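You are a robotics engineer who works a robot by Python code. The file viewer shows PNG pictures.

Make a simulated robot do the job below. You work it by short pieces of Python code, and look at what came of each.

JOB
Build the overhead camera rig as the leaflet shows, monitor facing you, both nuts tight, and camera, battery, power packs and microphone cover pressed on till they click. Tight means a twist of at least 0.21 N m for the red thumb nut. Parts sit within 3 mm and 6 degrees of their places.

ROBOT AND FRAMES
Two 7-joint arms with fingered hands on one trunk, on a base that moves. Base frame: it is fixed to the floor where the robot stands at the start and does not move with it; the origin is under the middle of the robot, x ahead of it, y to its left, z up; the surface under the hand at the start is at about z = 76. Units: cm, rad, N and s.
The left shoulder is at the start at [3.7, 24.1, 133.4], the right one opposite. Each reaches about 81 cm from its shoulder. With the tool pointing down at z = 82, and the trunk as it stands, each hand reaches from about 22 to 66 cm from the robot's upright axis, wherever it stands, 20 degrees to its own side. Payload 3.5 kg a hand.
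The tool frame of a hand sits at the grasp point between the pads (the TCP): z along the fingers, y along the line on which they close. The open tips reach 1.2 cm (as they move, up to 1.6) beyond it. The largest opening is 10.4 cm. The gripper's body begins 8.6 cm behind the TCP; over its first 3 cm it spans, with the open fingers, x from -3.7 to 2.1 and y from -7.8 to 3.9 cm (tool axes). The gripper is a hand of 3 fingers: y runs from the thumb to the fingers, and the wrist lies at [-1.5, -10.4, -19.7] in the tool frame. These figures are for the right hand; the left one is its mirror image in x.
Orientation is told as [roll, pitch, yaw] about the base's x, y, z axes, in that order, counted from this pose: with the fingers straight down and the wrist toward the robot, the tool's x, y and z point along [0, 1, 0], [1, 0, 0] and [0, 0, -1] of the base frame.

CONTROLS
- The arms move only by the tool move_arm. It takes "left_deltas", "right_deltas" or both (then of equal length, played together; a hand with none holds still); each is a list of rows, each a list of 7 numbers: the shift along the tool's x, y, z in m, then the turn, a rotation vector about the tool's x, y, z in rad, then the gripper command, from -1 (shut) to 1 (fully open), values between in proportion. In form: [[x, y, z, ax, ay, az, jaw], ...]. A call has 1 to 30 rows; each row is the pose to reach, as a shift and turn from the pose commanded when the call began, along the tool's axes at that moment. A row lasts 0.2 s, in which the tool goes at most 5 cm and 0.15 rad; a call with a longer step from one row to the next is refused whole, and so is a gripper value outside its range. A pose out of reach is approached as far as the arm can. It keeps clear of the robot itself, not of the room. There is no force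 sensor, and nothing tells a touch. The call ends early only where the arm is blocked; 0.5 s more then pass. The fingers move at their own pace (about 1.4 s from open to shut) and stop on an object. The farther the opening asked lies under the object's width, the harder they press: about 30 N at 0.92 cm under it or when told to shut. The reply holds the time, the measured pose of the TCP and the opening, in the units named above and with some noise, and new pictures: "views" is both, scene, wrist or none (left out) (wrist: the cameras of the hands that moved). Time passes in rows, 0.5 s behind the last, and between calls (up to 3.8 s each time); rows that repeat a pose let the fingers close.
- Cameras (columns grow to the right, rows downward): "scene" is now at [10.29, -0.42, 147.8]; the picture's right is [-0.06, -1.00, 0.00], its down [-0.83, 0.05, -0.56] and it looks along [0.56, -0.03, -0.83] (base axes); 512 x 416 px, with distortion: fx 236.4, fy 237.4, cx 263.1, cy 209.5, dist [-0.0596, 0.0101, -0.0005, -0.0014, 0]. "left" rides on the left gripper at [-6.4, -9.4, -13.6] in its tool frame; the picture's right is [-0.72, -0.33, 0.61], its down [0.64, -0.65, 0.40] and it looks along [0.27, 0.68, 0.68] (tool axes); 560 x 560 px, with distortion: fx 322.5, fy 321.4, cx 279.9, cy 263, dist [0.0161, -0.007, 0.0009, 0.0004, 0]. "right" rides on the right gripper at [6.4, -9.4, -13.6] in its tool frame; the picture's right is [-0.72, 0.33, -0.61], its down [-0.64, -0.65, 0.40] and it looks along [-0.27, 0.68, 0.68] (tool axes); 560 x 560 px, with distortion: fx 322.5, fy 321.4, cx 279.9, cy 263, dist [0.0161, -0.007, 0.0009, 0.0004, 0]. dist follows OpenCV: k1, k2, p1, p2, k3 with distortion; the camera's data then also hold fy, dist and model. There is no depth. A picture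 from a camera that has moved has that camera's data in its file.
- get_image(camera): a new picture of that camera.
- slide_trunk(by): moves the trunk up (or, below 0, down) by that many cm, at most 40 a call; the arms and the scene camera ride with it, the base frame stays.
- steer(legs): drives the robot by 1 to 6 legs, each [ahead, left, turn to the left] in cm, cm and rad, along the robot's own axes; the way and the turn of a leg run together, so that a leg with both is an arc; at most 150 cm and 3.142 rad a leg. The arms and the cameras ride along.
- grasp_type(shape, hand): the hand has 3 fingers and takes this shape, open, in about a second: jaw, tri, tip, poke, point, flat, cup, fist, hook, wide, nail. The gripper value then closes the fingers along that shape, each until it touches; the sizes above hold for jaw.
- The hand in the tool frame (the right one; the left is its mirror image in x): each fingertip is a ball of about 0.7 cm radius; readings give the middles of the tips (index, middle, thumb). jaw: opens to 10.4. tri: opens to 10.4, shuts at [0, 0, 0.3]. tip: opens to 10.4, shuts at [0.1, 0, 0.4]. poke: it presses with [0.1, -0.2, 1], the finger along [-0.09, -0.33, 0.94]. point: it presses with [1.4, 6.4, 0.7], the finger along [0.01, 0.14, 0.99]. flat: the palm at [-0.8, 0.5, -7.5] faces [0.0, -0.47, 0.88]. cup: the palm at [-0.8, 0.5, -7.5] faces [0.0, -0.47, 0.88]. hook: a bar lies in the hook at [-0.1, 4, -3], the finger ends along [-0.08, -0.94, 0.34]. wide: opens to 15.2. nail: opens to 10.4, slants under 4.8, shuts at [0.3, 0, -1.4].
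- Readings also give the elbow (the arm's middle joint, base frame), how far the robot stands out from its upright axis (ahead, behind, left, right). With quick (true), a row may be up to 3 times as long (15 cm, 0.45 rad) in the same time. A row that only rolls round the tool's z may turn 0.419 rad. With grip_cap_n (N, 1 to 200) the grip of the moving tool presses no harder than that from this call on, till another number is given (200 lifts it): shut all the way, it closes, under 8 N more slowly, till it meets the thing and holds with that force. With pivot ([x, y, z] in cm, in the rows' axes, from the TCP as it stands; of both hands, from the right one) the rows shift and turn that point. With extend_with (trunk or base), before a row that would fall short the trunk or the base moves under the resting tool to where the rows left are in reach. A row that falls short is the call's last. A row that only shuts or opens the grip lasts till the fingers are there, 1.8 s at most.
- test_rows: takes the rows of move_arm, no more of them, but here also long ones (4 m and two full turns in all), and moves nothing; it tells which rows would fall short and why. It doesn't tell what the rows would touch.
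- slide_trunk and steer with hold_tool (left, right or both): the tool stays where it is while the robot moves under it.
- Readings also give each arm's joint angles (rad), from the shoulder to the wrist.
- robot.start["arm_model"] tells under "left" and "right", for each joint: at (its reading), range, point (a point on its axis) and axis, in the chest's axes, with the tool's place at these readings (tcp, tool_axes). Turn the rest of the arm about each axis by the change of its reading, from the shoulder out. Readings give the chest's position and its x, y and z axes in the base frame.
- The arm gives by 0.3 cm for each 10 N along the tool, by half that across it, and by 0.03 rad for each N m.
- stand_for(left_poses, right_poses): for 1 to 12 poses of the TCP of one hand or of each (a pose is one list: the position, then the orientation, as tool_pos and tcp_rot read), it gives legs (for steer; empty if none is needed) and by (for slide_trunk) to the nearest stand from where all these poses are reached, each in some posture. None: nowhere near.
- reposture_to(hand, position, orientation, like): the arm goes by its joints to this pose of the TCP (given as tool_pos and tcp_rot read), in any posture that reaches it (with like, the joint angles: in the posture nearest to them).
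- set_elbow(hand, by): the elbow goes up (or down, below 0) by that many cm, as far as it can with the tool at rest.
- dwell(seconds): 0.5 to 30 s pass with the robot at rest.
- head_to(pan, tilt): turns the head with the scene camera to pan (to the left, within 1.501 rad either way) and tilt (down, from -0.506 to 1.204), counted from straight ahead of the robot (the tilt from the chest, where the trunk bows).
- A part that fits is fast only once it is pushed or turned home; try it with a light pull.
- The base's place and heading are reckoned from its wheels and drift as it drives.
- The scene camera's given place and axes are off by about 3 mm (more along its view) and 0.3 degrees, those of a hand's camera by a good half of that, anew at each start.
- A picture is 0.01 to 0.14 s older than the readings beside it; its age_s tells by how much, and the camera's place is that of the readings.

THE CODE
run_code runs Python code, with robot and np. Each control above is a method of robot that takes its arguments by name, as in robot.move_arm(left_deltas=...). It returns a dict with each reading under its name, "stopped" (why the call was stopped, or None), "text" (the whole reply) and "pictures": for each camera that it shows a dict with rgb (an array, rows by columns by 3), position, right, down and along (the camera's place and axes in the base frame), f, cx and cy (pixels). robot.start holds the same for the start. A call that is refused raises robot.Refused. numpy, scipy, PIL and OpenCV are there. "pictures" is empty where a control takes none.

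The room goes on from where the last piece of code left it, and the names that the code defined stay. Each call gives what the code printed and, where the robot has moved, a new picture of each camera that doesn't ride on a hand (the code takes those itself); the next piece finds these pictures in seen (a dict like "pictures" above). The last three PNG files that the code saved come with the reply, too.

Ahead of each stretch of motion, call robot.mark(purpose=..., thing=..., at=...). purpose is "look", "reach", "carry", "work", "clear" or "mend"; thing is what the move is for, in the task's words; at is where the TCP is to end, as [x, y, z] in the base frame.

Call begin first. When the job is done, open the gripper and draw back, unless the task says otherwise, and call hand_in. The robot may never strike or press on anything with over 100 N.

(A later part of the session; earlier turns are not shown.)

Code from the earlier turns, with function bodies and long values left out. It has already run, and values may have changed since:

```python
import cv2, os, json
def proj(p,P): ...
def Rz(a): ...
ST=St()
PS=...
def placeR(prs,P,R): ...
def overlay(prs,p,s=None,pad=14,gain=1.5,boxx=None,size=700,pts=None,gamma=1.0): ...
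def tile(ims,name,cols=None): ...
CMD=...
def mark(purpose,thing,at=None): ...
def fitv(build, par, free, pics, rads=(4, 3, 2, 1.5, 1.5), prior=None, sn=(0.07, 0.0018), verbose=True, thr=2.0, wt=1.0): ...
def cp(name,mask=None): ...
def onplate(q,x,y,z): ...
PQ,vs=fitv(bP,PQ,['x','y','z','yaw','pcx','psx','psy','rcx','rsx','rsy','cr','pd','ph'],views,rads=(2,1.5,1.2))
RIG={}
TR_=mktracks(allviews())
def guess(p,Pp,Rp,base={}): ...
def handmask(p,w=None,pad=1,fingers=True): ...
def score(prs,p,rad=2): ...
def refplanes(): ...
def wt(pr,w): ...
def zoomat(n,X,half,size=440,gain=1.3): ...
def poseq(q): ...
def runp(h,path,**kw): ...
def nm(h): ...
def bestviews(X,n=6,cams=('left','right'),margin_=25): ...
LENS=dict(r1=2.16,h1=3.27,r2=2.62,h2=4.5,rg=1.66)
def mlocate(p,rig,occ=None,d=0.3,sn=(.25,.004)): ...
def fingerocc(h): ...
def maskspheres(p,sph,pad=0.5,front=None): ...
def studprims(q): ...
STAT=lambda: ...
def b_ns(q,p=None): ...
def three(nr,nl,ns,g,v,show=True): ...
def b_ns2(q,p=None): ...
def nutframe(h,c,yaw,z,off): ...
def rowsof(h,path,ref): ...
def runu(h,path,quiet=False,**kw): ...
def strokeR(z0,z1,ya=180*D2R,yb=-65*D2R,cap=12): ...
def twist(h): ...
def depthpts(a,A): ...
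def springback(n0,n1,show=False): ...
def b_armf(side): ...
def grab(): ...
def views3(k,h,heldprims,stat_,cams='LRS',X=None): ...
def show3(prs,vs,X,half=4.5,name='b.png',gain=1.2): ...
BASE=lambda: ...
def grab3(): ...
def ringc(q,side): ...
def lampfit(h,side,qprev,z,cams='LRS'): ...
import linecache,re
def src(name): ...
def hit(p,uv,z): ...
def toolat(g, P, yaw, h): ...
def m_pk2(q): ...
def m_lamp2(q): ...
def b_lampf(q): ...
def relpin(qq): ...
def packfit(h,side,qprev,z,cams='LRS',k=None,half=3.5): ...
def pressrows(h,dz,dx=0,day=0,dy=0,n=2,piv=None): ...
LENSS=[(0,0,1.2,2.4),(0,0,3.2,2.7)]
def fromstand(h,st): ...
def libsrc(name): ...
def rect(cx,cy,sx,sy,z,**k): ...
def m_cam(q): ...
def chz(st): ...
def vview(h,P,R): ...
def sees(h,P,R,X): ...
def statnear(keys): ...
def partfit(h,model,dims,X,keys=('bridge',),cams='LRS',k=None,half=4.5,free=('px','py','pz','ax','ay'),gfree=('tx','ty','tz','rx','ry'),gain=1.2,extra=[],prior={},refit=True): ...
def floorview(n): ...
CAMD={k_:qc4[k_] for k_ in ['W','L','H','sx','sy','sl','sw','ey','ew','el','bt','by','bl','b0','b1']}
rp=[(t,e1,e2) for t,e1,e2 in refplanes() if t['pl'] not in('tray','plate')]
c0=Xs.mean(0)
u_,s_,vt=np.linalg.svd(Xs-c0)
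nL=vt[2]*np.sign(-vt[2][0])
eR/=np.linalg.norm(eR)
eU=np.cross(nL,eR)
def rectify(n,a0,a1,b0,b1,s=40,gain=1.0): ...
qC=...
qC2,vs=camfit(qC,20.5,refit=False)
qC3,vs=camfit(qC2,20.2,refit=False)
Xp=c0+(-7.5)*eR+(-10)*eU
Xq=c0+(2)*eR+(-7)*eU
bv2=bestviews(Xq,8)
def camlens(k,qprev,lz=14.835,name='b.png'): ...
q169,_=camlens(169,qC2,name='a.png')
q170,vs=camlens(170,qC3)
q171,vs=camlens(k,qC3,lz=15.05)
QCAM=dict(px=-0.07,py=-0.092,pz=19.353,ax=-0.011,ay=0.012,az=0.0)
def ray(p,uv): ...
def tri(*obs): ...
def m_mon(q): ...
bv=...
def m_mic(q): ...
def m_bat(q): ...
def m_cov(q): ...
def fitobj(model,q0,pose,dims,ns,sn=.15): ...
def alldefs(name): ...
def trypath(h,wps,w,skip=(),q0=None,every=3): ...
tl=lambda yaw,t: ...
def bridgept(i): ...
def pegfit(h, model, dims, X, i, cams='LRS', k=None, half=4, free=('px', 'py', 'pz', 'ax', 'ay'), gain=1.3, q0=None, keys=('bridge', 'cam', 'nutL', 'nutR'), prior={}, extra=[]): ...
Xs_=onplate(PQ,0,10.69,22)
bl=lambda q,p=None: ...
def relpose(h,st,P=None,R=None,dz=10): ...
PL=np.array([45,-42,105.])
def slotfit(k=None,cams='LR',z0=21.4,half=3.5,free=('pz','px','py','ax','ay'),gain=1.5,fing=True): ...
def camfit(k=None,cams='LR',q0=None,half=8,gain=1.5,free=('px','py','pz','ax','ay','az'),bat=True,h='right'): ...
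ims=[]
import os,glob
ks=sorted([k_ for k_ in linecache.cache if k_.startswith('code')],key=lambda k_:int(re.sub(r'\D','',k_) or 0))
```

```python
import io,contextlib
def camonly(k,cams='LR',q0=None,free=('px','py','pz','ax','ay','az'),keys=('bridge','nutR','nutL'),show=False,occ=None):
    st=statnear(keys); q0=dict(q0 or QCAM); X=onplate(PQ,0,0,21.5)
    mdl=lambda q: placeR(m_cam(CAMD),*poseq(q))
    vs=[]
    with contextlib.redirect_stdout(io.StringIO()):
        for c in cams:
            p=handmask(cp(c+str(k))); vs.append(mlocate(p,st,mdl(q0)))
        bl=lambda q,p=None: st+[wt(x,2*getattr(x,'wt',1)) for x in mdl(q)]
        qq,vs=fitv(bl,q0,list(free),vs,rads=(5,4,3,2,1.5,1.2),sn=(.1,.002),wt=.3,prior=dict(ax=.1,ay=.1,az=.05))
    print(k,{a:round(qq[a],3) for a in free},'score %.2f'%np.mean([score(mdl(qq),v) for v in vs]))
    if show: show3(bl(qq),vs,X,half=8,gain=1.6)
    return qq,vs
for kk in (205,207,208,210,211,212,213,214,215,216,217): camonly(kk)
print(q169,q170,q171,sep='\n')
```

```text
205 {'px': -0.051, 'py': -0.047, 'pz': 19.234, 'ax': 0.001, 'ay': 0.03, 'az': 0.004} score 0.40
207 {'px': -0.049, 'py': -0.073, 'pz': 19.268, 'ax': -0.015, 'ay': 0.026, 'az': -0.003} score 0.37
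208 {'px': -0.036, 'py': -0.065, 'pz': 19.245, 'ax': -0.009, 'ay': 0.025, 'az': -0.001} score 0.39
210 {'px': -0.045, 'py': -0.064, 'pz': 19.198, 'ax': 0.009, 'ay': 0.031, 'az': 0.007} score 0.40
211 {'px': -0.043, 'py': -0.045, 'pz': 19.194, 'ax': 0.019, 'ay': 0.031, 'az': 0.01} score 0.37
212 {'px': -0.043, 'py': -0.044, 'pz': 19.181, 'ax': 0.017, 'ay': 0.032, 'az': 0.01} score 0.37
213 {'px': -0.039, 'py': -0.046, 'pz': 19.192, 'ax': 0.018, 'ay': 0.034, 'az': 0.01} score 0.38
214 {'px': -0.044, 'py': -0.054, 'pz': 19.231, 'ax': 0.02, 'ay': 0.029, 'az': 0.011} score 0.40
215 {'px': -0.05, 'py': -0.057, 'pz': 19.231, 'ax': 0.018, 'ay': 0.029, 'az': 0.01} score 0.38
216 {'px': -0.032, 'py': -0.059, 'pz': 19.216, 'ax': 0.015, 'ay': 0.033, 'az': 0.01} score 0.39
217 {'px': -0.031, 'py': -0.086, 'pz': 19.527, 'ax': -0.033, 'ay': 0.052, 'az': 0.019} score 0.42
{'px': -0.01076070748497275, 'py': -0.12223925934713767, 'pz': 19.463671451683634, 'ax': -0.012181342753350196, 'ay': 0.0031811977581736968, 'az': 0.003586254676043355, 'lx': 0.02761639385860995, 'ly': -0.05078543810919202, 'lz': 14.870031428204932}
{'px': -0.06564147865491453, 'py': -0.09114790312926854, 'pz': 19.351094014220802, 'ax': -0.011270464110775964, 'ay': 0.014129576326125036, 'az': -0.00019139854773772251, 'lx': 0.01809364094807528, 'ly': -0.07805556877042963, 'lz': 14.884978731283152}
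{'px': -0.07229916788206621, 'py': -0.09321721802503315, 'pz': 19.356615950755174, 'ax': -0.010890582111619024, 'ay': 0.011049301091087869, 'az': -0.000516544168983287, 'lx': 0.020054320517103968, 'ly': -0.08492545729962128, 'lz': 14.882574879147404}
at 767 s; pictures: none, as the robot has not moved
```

```python
for kk,q_ in ((169,q169),(170,q170),(171,q171)):
    p_=cp('L%d'%kk); g_=guess(p_,*poseq(q_)); print(kk,{a:round(float(b_),3) for a,b_ in g_.items()})
for r in ST.log:
    t=r.get('time_s',0)
    if 636<=t<=640 and 'left_tool_pos' in r: print(t,r['left_fingertips'])
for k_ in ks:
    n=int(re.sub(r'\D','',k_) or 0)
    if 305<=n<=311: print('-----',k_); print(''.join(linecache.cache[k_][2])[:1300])
X=onplate(PQ,0,0,21)
tile([zoomat(n,X,7,size=640,gain=1.8) for n in ('L168','R168','L170','R170','L172','R172')],'a.png',cols=3)
```

```text
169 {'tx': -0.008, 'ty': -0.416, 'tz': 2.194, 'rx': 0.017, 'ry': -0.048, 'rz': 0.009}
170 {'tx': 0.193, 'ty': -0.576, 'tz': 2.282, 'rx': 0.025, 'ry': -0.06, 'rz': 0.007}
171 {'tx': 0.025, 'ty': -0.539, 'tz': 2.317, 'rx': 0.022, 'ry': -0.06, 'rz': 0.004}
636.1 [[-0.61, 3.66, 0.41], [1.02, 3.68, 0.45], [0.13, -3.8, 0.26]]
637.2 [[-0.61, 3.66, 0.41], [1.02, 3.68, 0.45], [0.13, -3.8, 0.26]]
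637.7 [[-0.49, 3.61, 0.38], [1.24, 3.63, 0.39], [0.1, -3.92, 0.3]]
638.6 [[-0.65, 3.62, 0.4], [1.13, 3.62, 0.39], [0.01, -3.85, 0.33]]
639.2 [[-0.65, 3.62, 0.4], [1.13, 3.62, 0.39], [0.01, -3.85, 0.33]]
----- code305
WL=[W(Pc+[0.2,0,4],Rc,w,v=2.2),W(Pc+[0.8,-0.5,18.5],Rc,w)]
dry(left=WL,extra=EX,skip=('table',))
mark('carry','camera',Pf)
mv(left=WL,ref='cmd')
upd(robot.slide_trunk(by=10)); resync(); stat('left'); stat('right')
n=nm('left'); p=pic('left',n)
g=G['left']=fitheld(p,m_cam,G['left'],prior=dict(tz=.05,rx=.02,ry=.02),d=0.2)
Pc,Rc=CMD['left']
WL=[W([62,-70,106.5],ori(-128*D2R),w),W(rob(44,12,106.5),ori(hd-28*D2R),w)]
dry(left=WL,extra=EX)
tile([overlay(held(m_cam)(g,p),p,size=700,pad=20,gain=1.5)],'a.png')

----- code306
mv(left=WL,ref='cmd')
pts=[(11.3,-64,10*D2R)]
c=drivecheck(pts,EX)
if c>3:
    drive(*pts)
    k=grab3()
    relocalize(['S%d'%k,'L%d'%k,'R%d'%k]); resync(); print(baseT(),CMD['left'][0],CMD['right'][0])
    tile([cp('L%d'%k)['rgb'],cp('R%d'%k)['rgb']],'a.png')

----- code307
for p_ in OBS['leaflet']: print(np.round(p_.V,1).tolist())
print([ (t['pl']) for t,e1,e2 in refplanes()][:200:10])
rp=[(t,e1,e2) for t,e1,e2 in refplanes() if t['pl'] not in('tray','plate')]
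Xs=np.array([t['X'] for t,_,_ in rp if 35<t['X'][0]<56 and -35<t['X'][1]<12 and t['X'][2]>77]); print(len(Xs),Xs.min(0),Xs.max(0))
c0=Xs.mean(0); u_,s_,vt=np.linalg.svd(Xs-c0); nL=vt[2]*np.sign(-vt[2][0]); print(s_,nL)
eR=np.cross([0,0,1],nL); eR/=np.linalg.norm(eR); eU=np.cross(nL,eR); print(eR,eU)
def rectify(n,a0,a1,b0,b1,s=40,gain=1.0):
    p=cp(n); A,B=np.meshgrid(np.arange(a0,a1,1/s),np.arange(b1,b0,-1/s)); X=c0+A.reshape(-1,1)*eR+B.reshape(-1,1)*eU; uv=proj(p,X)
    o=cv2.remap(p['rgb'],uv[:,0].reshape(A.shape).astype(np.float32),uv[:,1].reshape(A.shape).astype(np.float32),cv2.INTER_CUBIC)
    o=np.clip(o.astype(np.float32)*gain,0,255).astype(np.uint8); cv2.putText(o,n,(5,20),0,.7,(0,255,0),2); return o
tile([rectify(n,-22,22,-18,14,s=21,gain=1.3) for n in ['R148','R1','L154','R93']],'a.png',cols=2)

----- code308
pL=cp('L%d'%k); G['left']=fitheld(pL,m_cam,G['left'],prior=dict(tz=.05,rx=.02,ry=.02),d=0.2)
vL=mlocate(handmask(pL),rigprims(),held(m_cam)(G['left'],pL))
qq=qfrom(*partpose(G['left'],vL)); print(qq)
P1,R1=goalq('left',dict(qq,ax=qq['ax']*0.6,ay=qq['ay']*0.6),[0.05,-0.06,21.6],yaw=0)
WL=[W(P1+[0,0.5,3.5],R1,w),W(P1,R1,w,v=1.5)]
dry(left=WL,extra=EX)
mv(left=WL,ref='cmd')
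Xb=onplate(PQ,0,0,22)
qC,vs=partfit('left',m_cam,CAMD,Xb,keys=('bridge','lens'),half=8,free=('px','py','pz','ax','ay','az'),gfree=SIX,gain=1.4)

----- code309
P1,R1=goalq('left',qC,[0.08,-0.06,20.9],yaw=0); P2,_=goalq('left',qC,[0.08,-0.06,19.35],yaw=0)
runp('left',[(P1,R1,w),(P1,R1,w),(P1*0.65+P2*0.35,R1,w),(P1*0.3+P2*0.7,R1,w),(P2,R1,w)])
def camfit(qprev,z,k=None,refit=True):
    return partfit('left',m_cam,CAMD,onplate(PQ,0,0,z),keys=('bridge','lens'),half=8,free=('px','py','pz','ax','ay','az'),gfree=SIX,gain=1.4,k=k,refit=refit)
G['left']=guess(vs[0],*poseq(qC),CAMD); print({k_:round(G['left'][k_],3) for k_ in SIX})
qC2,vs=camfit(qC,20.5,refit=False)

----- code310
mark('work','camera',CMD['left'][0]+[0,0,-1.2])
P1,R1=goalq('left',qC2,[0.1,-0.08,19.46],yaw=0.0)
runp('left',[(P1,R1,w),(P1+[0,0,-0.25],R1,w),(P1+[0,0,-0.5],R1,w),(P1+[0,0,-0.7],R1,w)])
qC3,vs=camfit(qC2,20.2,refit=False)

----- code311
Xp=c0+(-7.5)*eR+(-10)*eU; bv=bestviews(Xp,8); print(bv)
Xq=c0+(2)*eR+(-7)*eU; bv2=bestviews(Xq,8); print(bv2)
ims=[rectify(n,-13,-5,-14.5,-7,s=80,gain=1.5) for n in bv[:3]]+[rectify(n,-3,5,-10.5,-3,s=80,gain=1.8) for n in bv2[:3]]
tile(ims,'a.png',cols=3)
at 767 s; pictures: a.png
```

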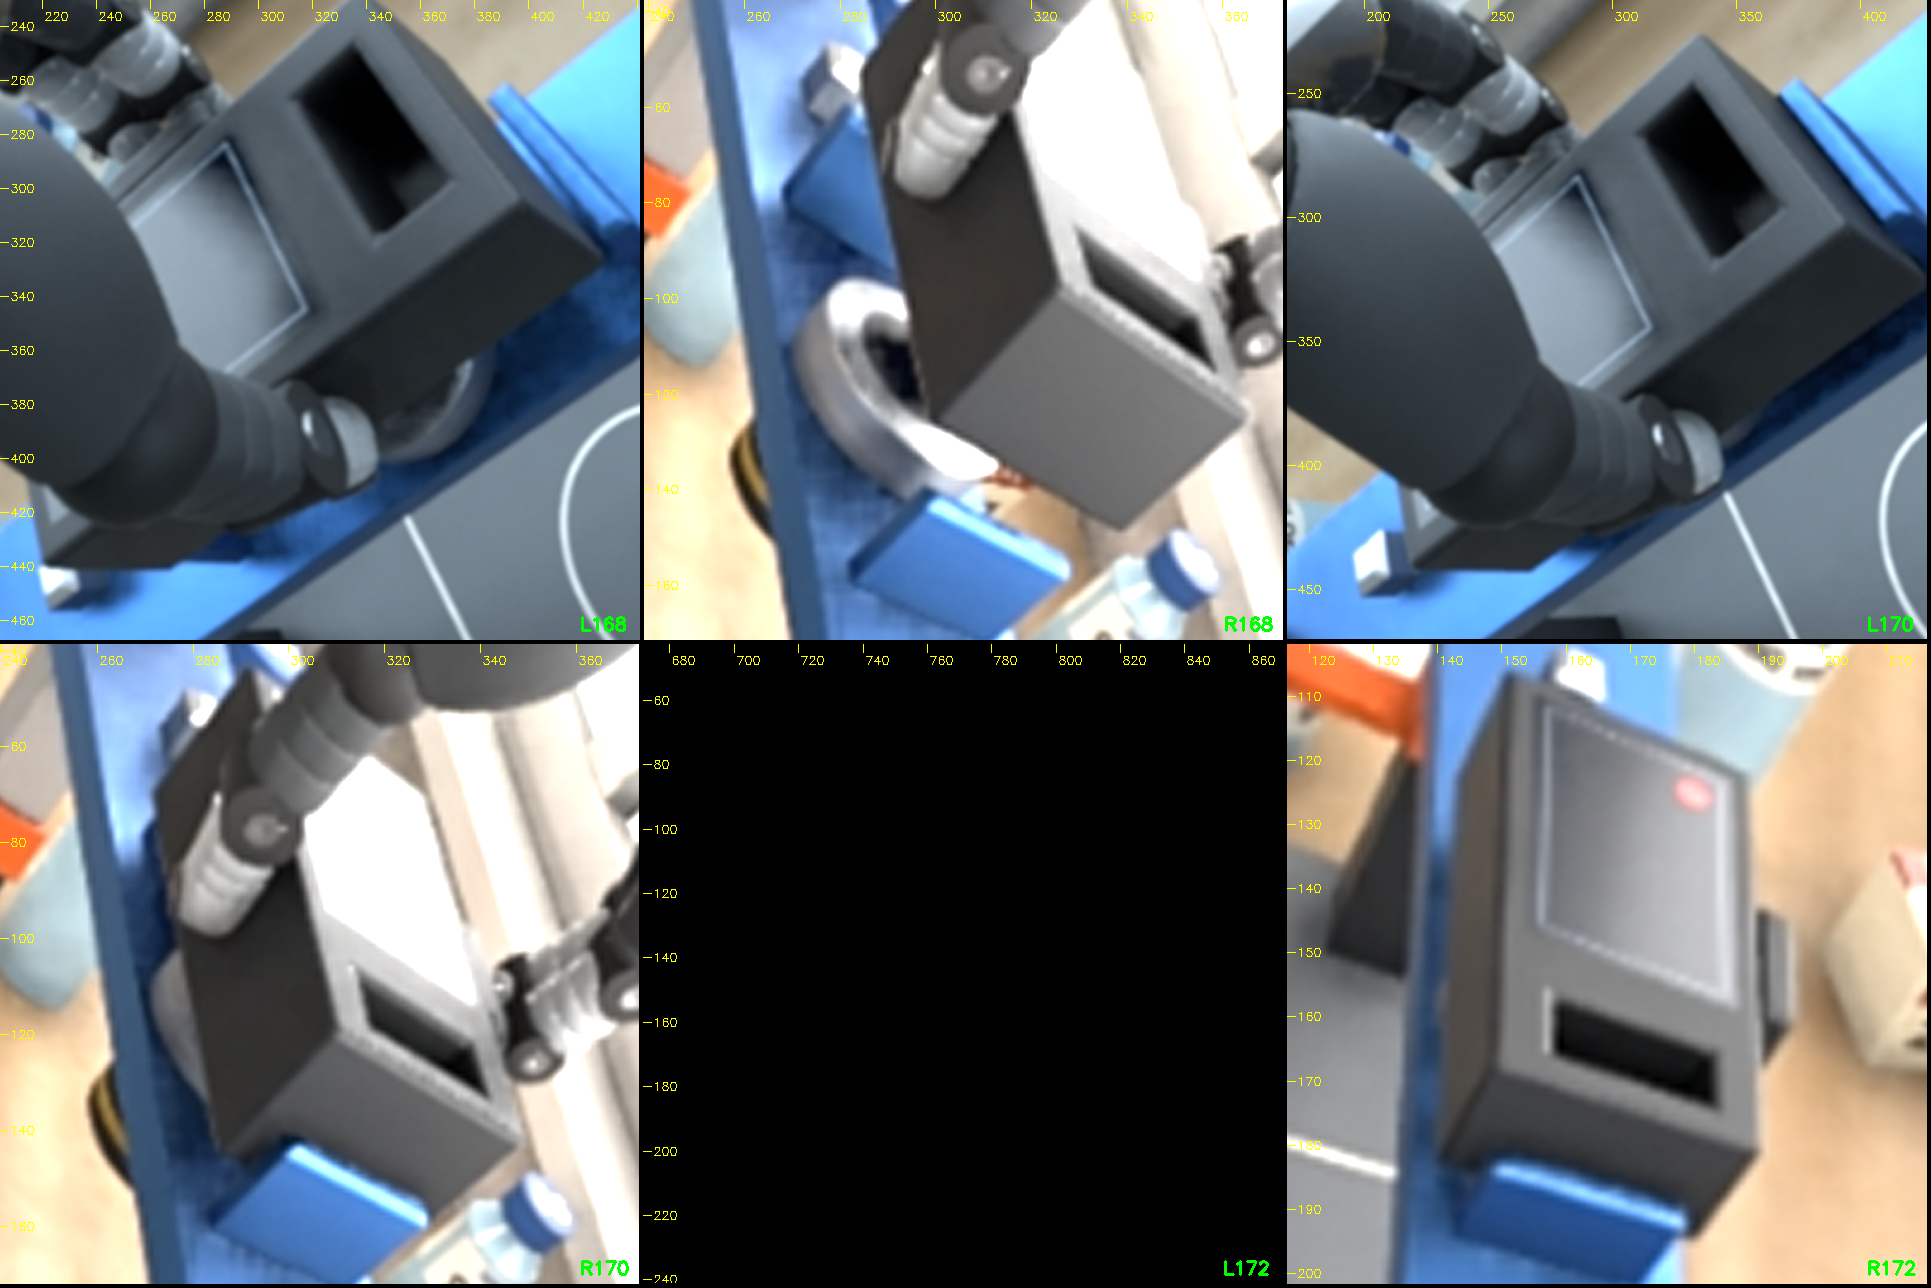

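```python
Pc,Rc=CMD['right']
mark('mend','camera, freed by the pull: set it back down',Pc+[0.1,0,-0.55])
runp('right',[(Pc+[0.1,0,-0.3],Rc,2.2),(Pc+[0.12,0,-0.55],Rc,2.2)])
print(ST.r['right_fingertips'])
k=grab3(); qc,vs=camonly(k,show=True)
print(qC,qC2,qC3)
```

```text
right t=768.1 [ 53.17 -68.99 101.81] rpy [-0.06 -0.23 -0.35] dev [0.3  0.02 0.22] drot(mrad) [-1. -4. -3.] w 2.3 elb [ 24. -91. 117.] q [ 0.31  0.14 -0.83  1.72 -0.17 -1.39  0.85]
[[0.64, 2.14, 0.37], [-1.14, 1.37, 0.17], [-0.09, -1.92, 0.34]]
220 {'px': 0.007, 'py': -0.049, 'pz': 19.321, 'ax': 0.019, 'ay': 0.042, 'az': 0.033} score 0.39
{'px': 0.04362046265128717, 'py': -0.04069115884893336, 'pz': 21.556778385455896, 'ax': -0.01433944988084957, 'ay': 0.00825480386398549, 'az': -0.020318281878711233} {'px': -0.010241981633671553, 'py': -0.12196101995529729, 'pz': 19.462905457500458, 'ax': -0.012281418837687389, 'ay': 0.003107561482889515, 'az': 0.0036097377443517326} {'px': -0.06515496944453637, 'py': -0.09102815215007166, 'pz': 19.350296676339052, 'ax': -0.011222646479602858, 'ay': 0.014144399848444782, 'az': -0.0002245406996917364}
at 768 s; pictures: scene, b.png
```

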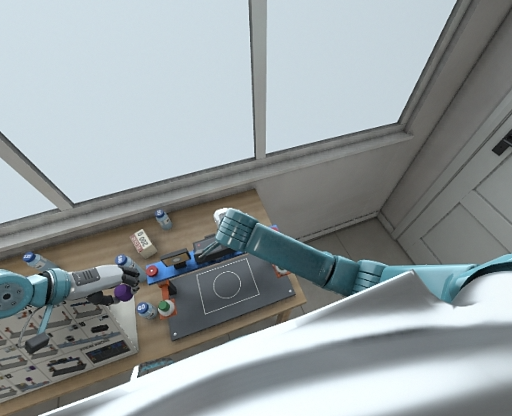

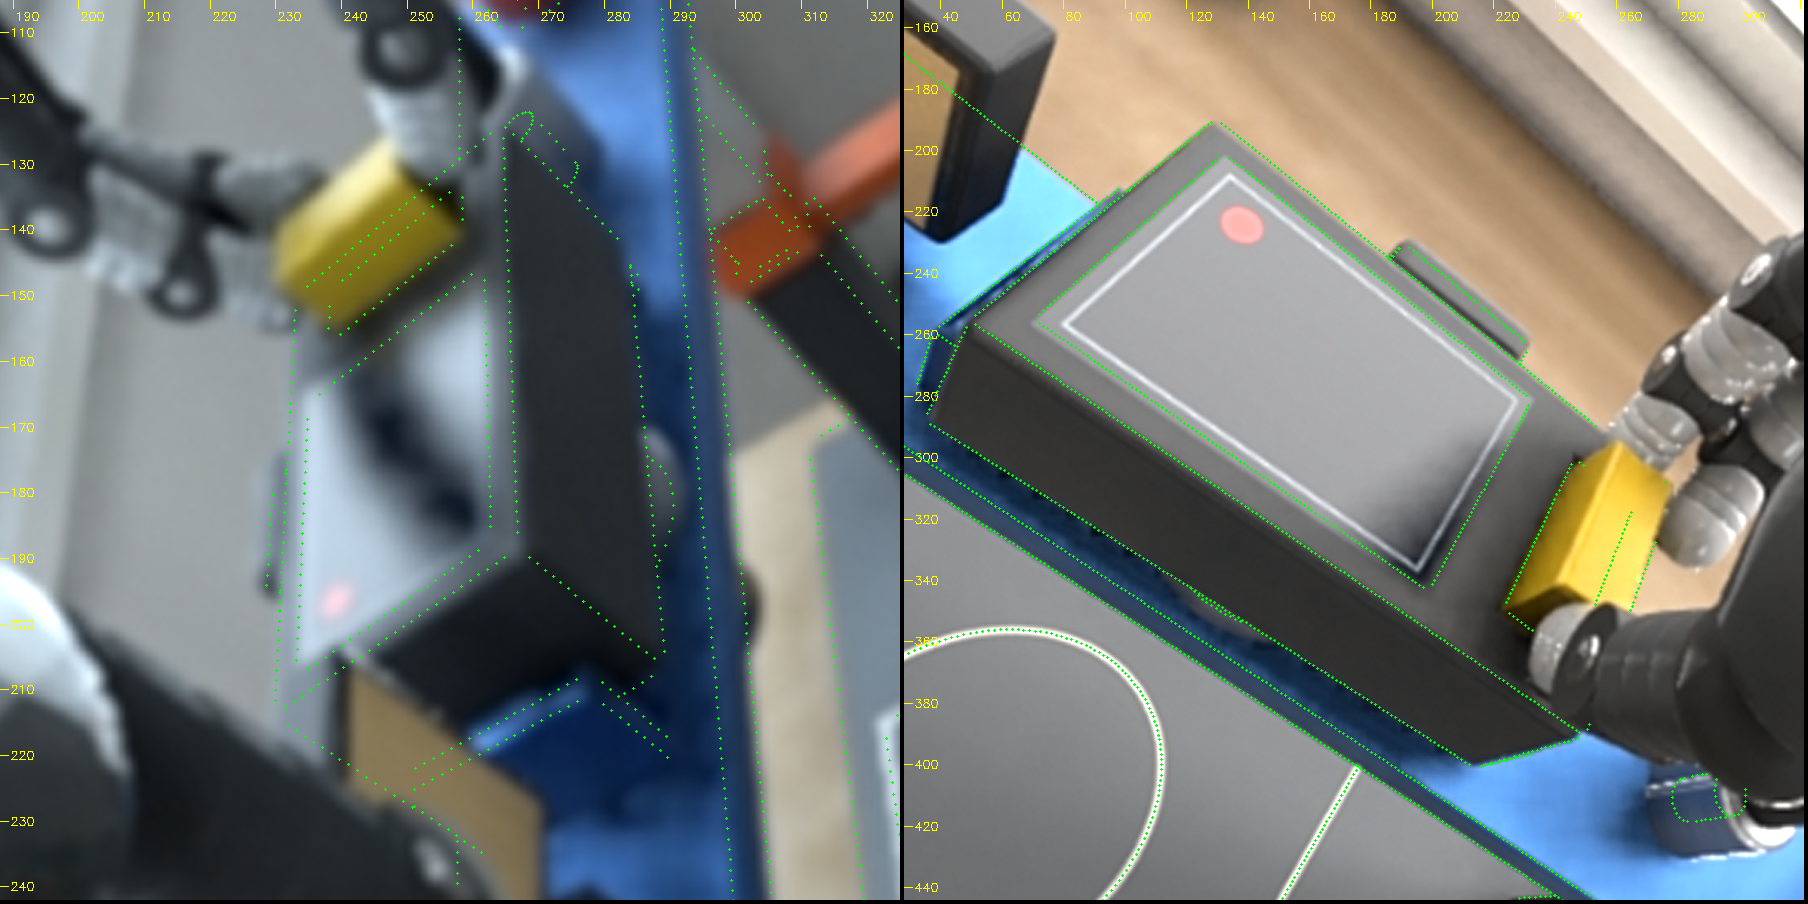

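```python
rp=[(t,e1,e2) for t,e1,e2 in refplanes() if t['pl'] not in('tray','plate')]
Xs_=np.array([t['X'] for t,_,_ in rp if 35<t['X'][0]<56 and -35<t['X'][1]<12 and t['X'][2]>77])
c0=Xs_.mean(0); u_,s_,vt=np.linalg.svd(Xs_-c0); nL=vt[2]*np.sign(-vt[2][0])
eR=np.cross([0,0,1],nL); eR/=np.linalg.norm(eR); eU=np.cross(nL,eR)
Xp=c0+(-7.5)*eR+(-10)*eU; bv=bestviews(Xp,8); print(bv)
Xq=c0+(2)*eR+(-7)*eU; bv2=bestviews(Xq,8); print(bv2)
tile([rectify(n,-22,22,-18,14,s=42,gain=1.3) for n in ['R1']],'a.png')
ims=[rectify(n,-19,-3,-16,-4,s=40,gain=1.5) for n in bv[:3]]+[rectify(n,-6,10,-14,-2,s=40,gain=1.8) for n in bv2[:3]]
tile(ims,'b.png',cols=3)
```

```text
Traceback (most recent call last):
  File "code400", line 1, in <module>
    rp=[(t,e1,e2) for t,e1,e2 in refplanes() if t['pl'] not in('tray','plate')]
                                 ~~~~~~~~~^^
IndexError: only integers, slices (`:`), ellipsis (`...`), numpy.newaxis (`None`) and integer or boolean arrays are valid indices
at 768 s; pictures: none, as the robot has not moved
```

```python
print(alldefs('refplanes')[-1]); print(alldefs('rectify')[-1])
try:
    rr=refplanes(); print(type(rr),len(rr),type(rr[0]),type(rr[0][0]))
except Exception as e:
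    import traceback; traceback.print_exc()
print(c0,eR,eU)
```

```text
('lib', "def refplanes():\n    out=[]\n    for t in TR_:\n        if not t['pl'] or len(t['obs'])<3: continue\n        c,e1,e2,_=PL[t['pl']]; out.append((t,e1,e2))\n    return out\n")
('code307', "def rectify(n,a0,a1,b0,b1,s=40,gain=1.0):\n    p=cp(n); A,B=np.meshgrid(np.arange(a0,a1,1/s),np.arange(b1,b0,-1/s)); X=c0+A.reshape(-1,1)*eR+B.reshape(-1,1)*eU; uv=proj(p,X)\n    o=cv2.remap(p['rgb'],uv[:,0].reshape(A.shape).astype(np.float32),uv[:,1].reshape(A.shape).astype(np.float32),cv2.INTER_CUBIC)\n    o=np.clip(o.astype(np.float32)*gain,0,255).astype(np.uint8); cv2.putText(o,n,(5,20),0,.7,(0,255,0),2); return o\n")
Traceback (most recent call last):
  File "code401", line 3, in <module>
    rr=refplanes(); print(type(rr),len(rr),type(rr[0]),type(rr[0][0]))
  File "<string>", line 6, in refplanes
IndexError: only integers, slices (`:`), ellipsis (`...`), numpy.newaxis (`None`) and integer or boolean arrays are valid indices
[ 45.1  -11.55  89.07] [ 0.01 -1.    0.  ] [0.5  0.   0.87]
at 768 s; pictures: none, as the robot has not moved
```

```python
PLside=PL; PL={}
for name_ in set(t_['pl'] for t_ in TR_ if t_['pl']):
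    Y=np.array([t_['X'] for t_ in TR_ if t_['pl']==name_ and len(t_['obs'])>=3 and t_.get('X') is not None])
    if len(Y)<3: print(name_,len(Y)); PL[name_]=(np.zeros(3),np.array([1.,0,0]),np.array([0,1.,0]),np.array([0,0,1.])); continue
    c_=Y.mean(0); _,s__,vt_=np.linalg.svd(Y-c_); PL[name_]=(c_,vt_[0],vt_[1],vt_[2]); print(name_,len(Y),s__)
Xp=c0+(-7.5)*eR+(-10)*eU; bv=bestviews(Xp,8); print(bv)
Xq=c0+(2)*eR+(-7)*eU; bv2=bestviews(Xq,8); print(bv2)
tile([rectify(n,-22,22,-18,14,s=42,gain=1.3) for n in ['R1']],'a.png')
ims=[rectify(n,-19,-3,-16,-4,s=40,gain=1.5) for n in bv[:3]]+[rectify(n,-6,10,-14,-2,s=40,gain=1.8) for n in bv2[:3]]
tile(ims,'b.png',cols=3)
```

```text
plate 5 [18.91 14.2   0.  ]
leaf 58 [82.27 60.67  0.03]
tray 15 [38.41 24.86  0.01]
card 51 [70.14 54.67  0.03]
['R93', 'R174', 'R1', 'L94', 'L27', 'R96', 'R36', 'R133']
['R93', 'R1', 'R36', 'L27', 'R35', 'R40', 'R130', 'L56']
at 768 s; pictures: a.png, b.png
```

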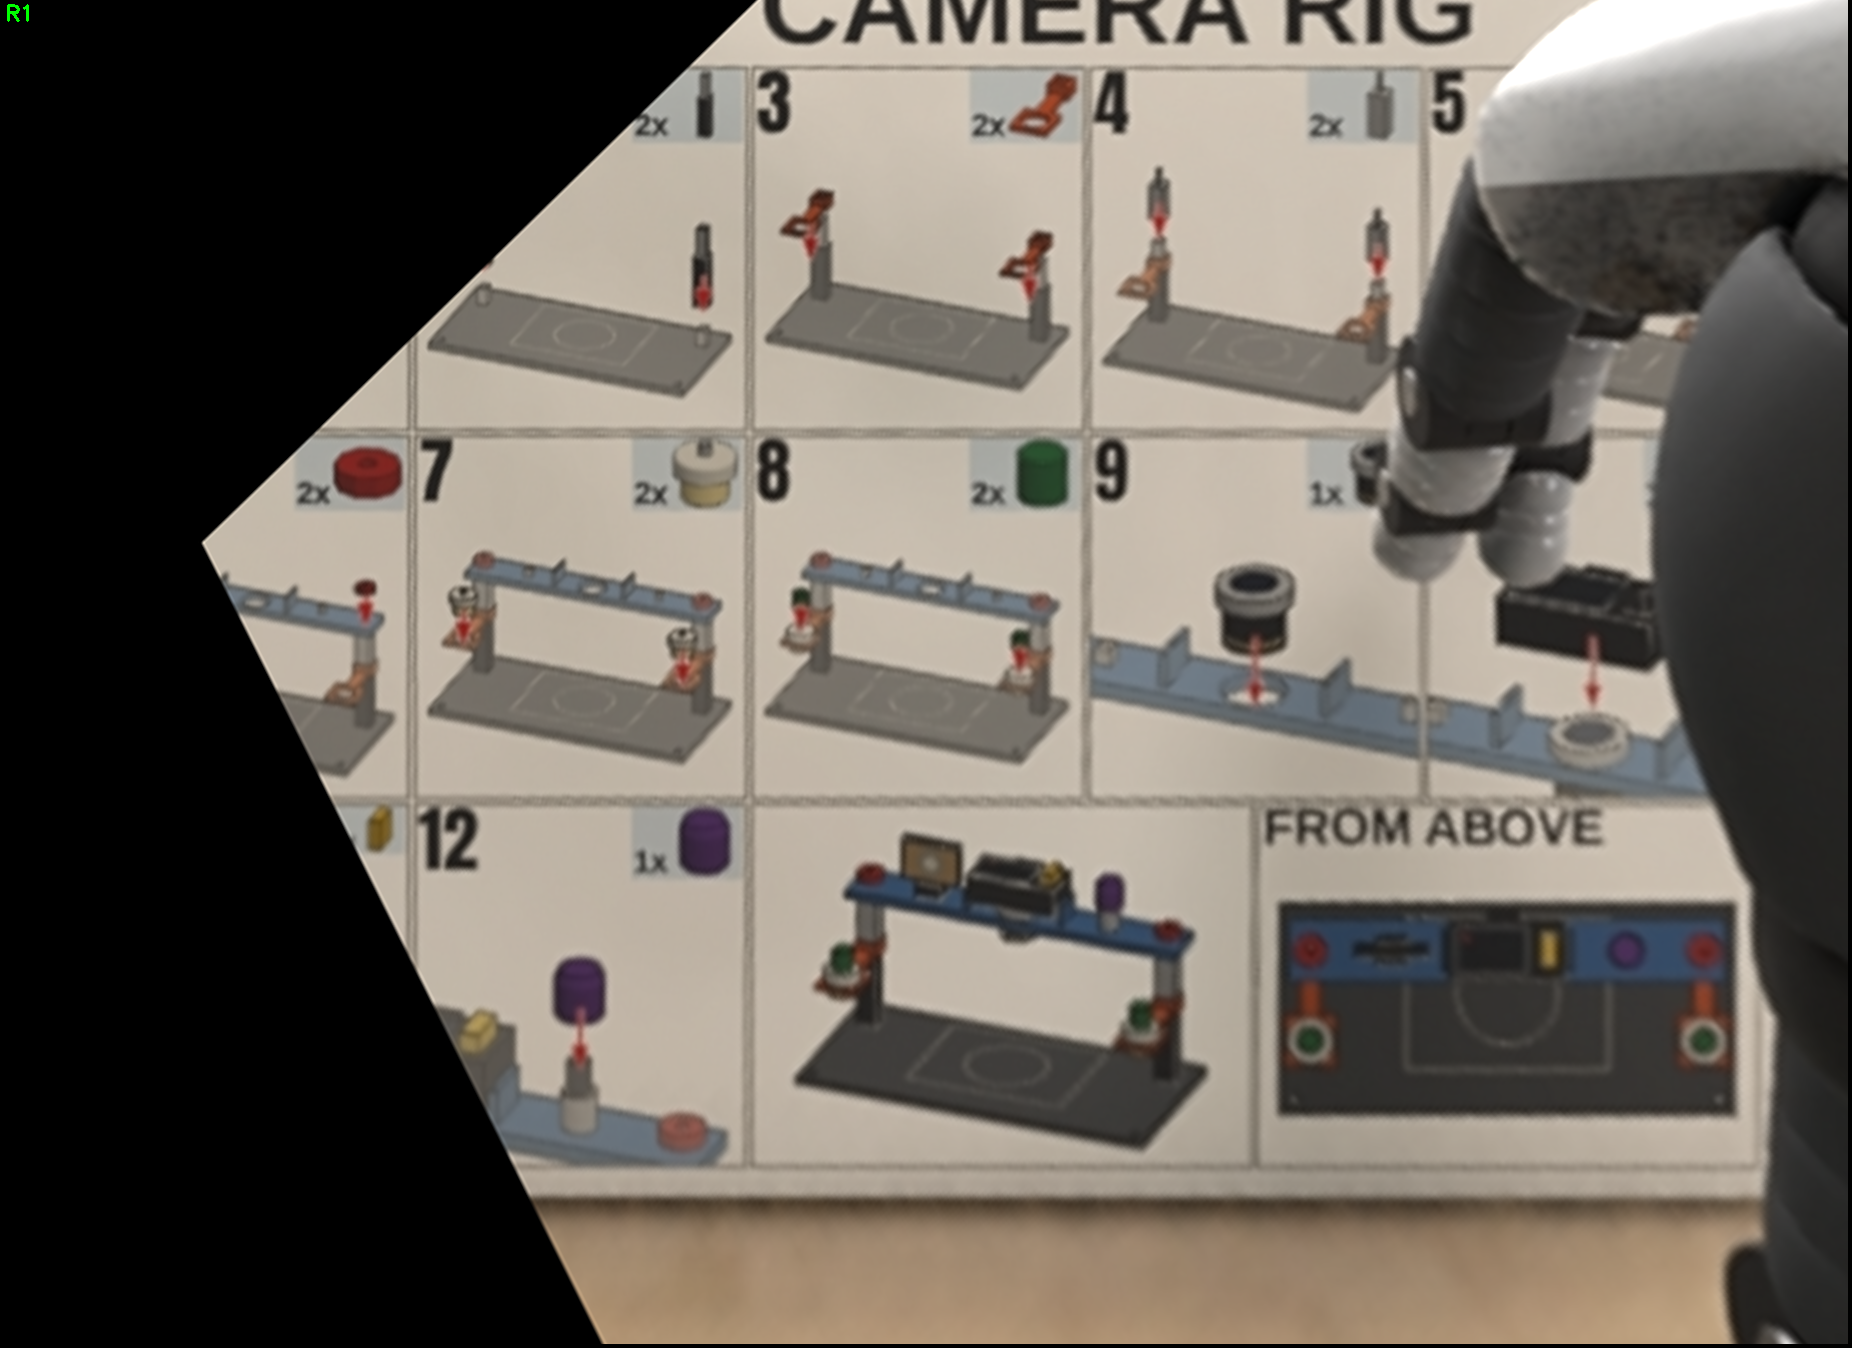

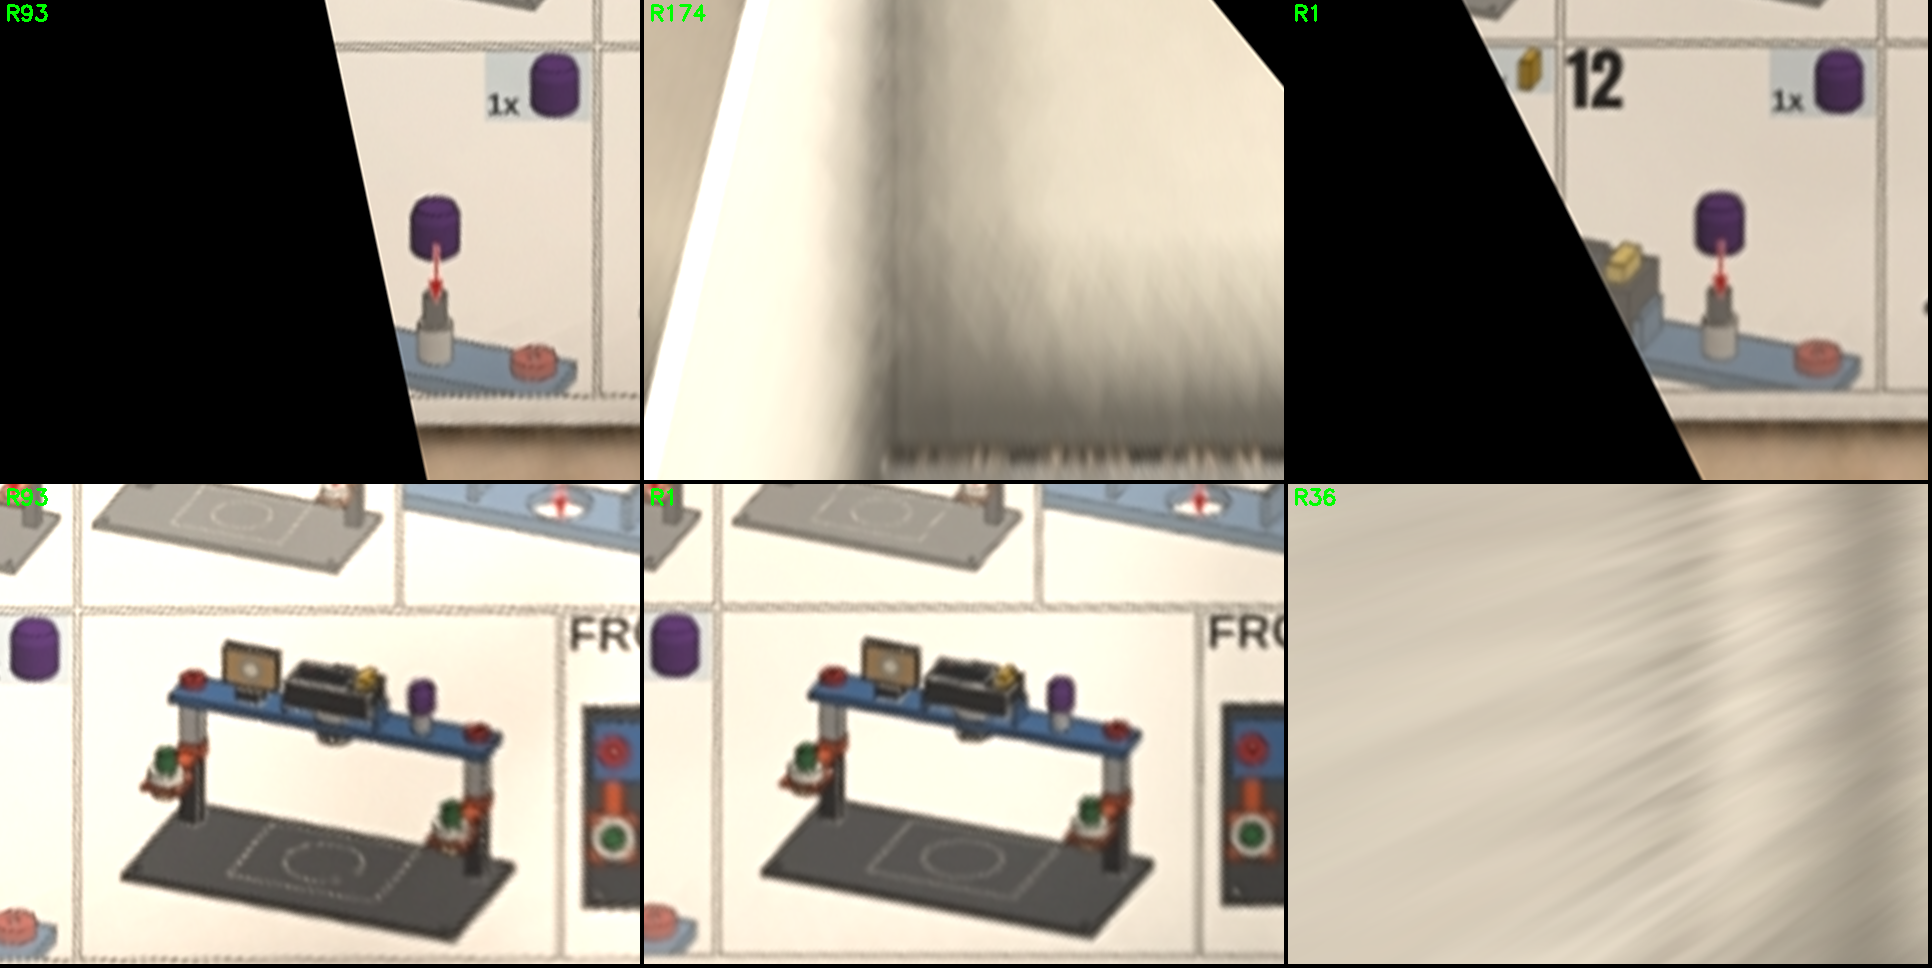

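```python
def rect2(n,a0,a1,b0,b1,s,gain=1.0,gam=0.7):
    p=cp(n); A,B=np.meshgrid(np.arange(a0,a1,1/s),np.arange(b1,b0,-1/s)); X=c0+A.reshape(-1,1)*eR+B.reshape(-1,1)*eU; uv=proj(p,X)
    o=cv2.remap(p['rgb'],uv[:,0].reshape(A.shape).astype(np.float32),uv[:,1].reshape(A.shape).astype(np.float32),cv2.INTER_CUBIC)
    print(n,'raw px per leaflet cm %.1f %.1f'%(np.linalg.norm(uv[1]-uv[0])*s,np.linalg.norm(uv[A.shape[1]]-uv[0])*s))
    return np.clip(255*(o.astype(np.float32)*gain/255)**gam,0,255).astype(np.uint8)
def gridim(o,step=100):
    o=o.copy()
    for x in range(0,o.shape[1],step): cv2.line(o,(x,0),(x,10),(255,255,0),1); cv2.putText(o,str(x),(x+2,22),0,.45,(0,200,0),1)
    for y in range(0,o.shape[0],step): cv2.line(o,(0,y),(10,y),(255,255,0),1); cv2.putText(o,str(y),(12,y+5),0,.45,(0,200,0),1)
    return o
F1=rect2('R1',-4,8,-14,-5,130,gain=1.2); F2=rect2('R93',-4,8,-14,-5,130,gain=1.1)
from PIL import Image
Image.fromarray(gridim(F1)).save('a.png'); Image.fromarray(gridim(F2)).save('b.png')
Image.fromarray(gridim(rect2('R1',-12.5,-4,-14,-8,170,gain=1.2))).save('c.png')
```

```text
R1 raw px per leaflet cm 12.7 10.5
R93 raw px per leaflet cm 15.2 12.0
R1 raw px per leaflet cm 14.6 11.0
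code403:5: RuntimeWarning: invalid value encountered in power
  return np.clip(255*(o.astype(np.float32)*gain/255)**gam,0,255).astype(np.uint8)
code403:5: RuntimeWarning: invalid value encountered in cast
  return np.clip(255*(o.astype(np.float32)*gain/255)**gam,0,255).astype(np.uint8)
at 768 s; pictures: a.png, b.png, c.png
```

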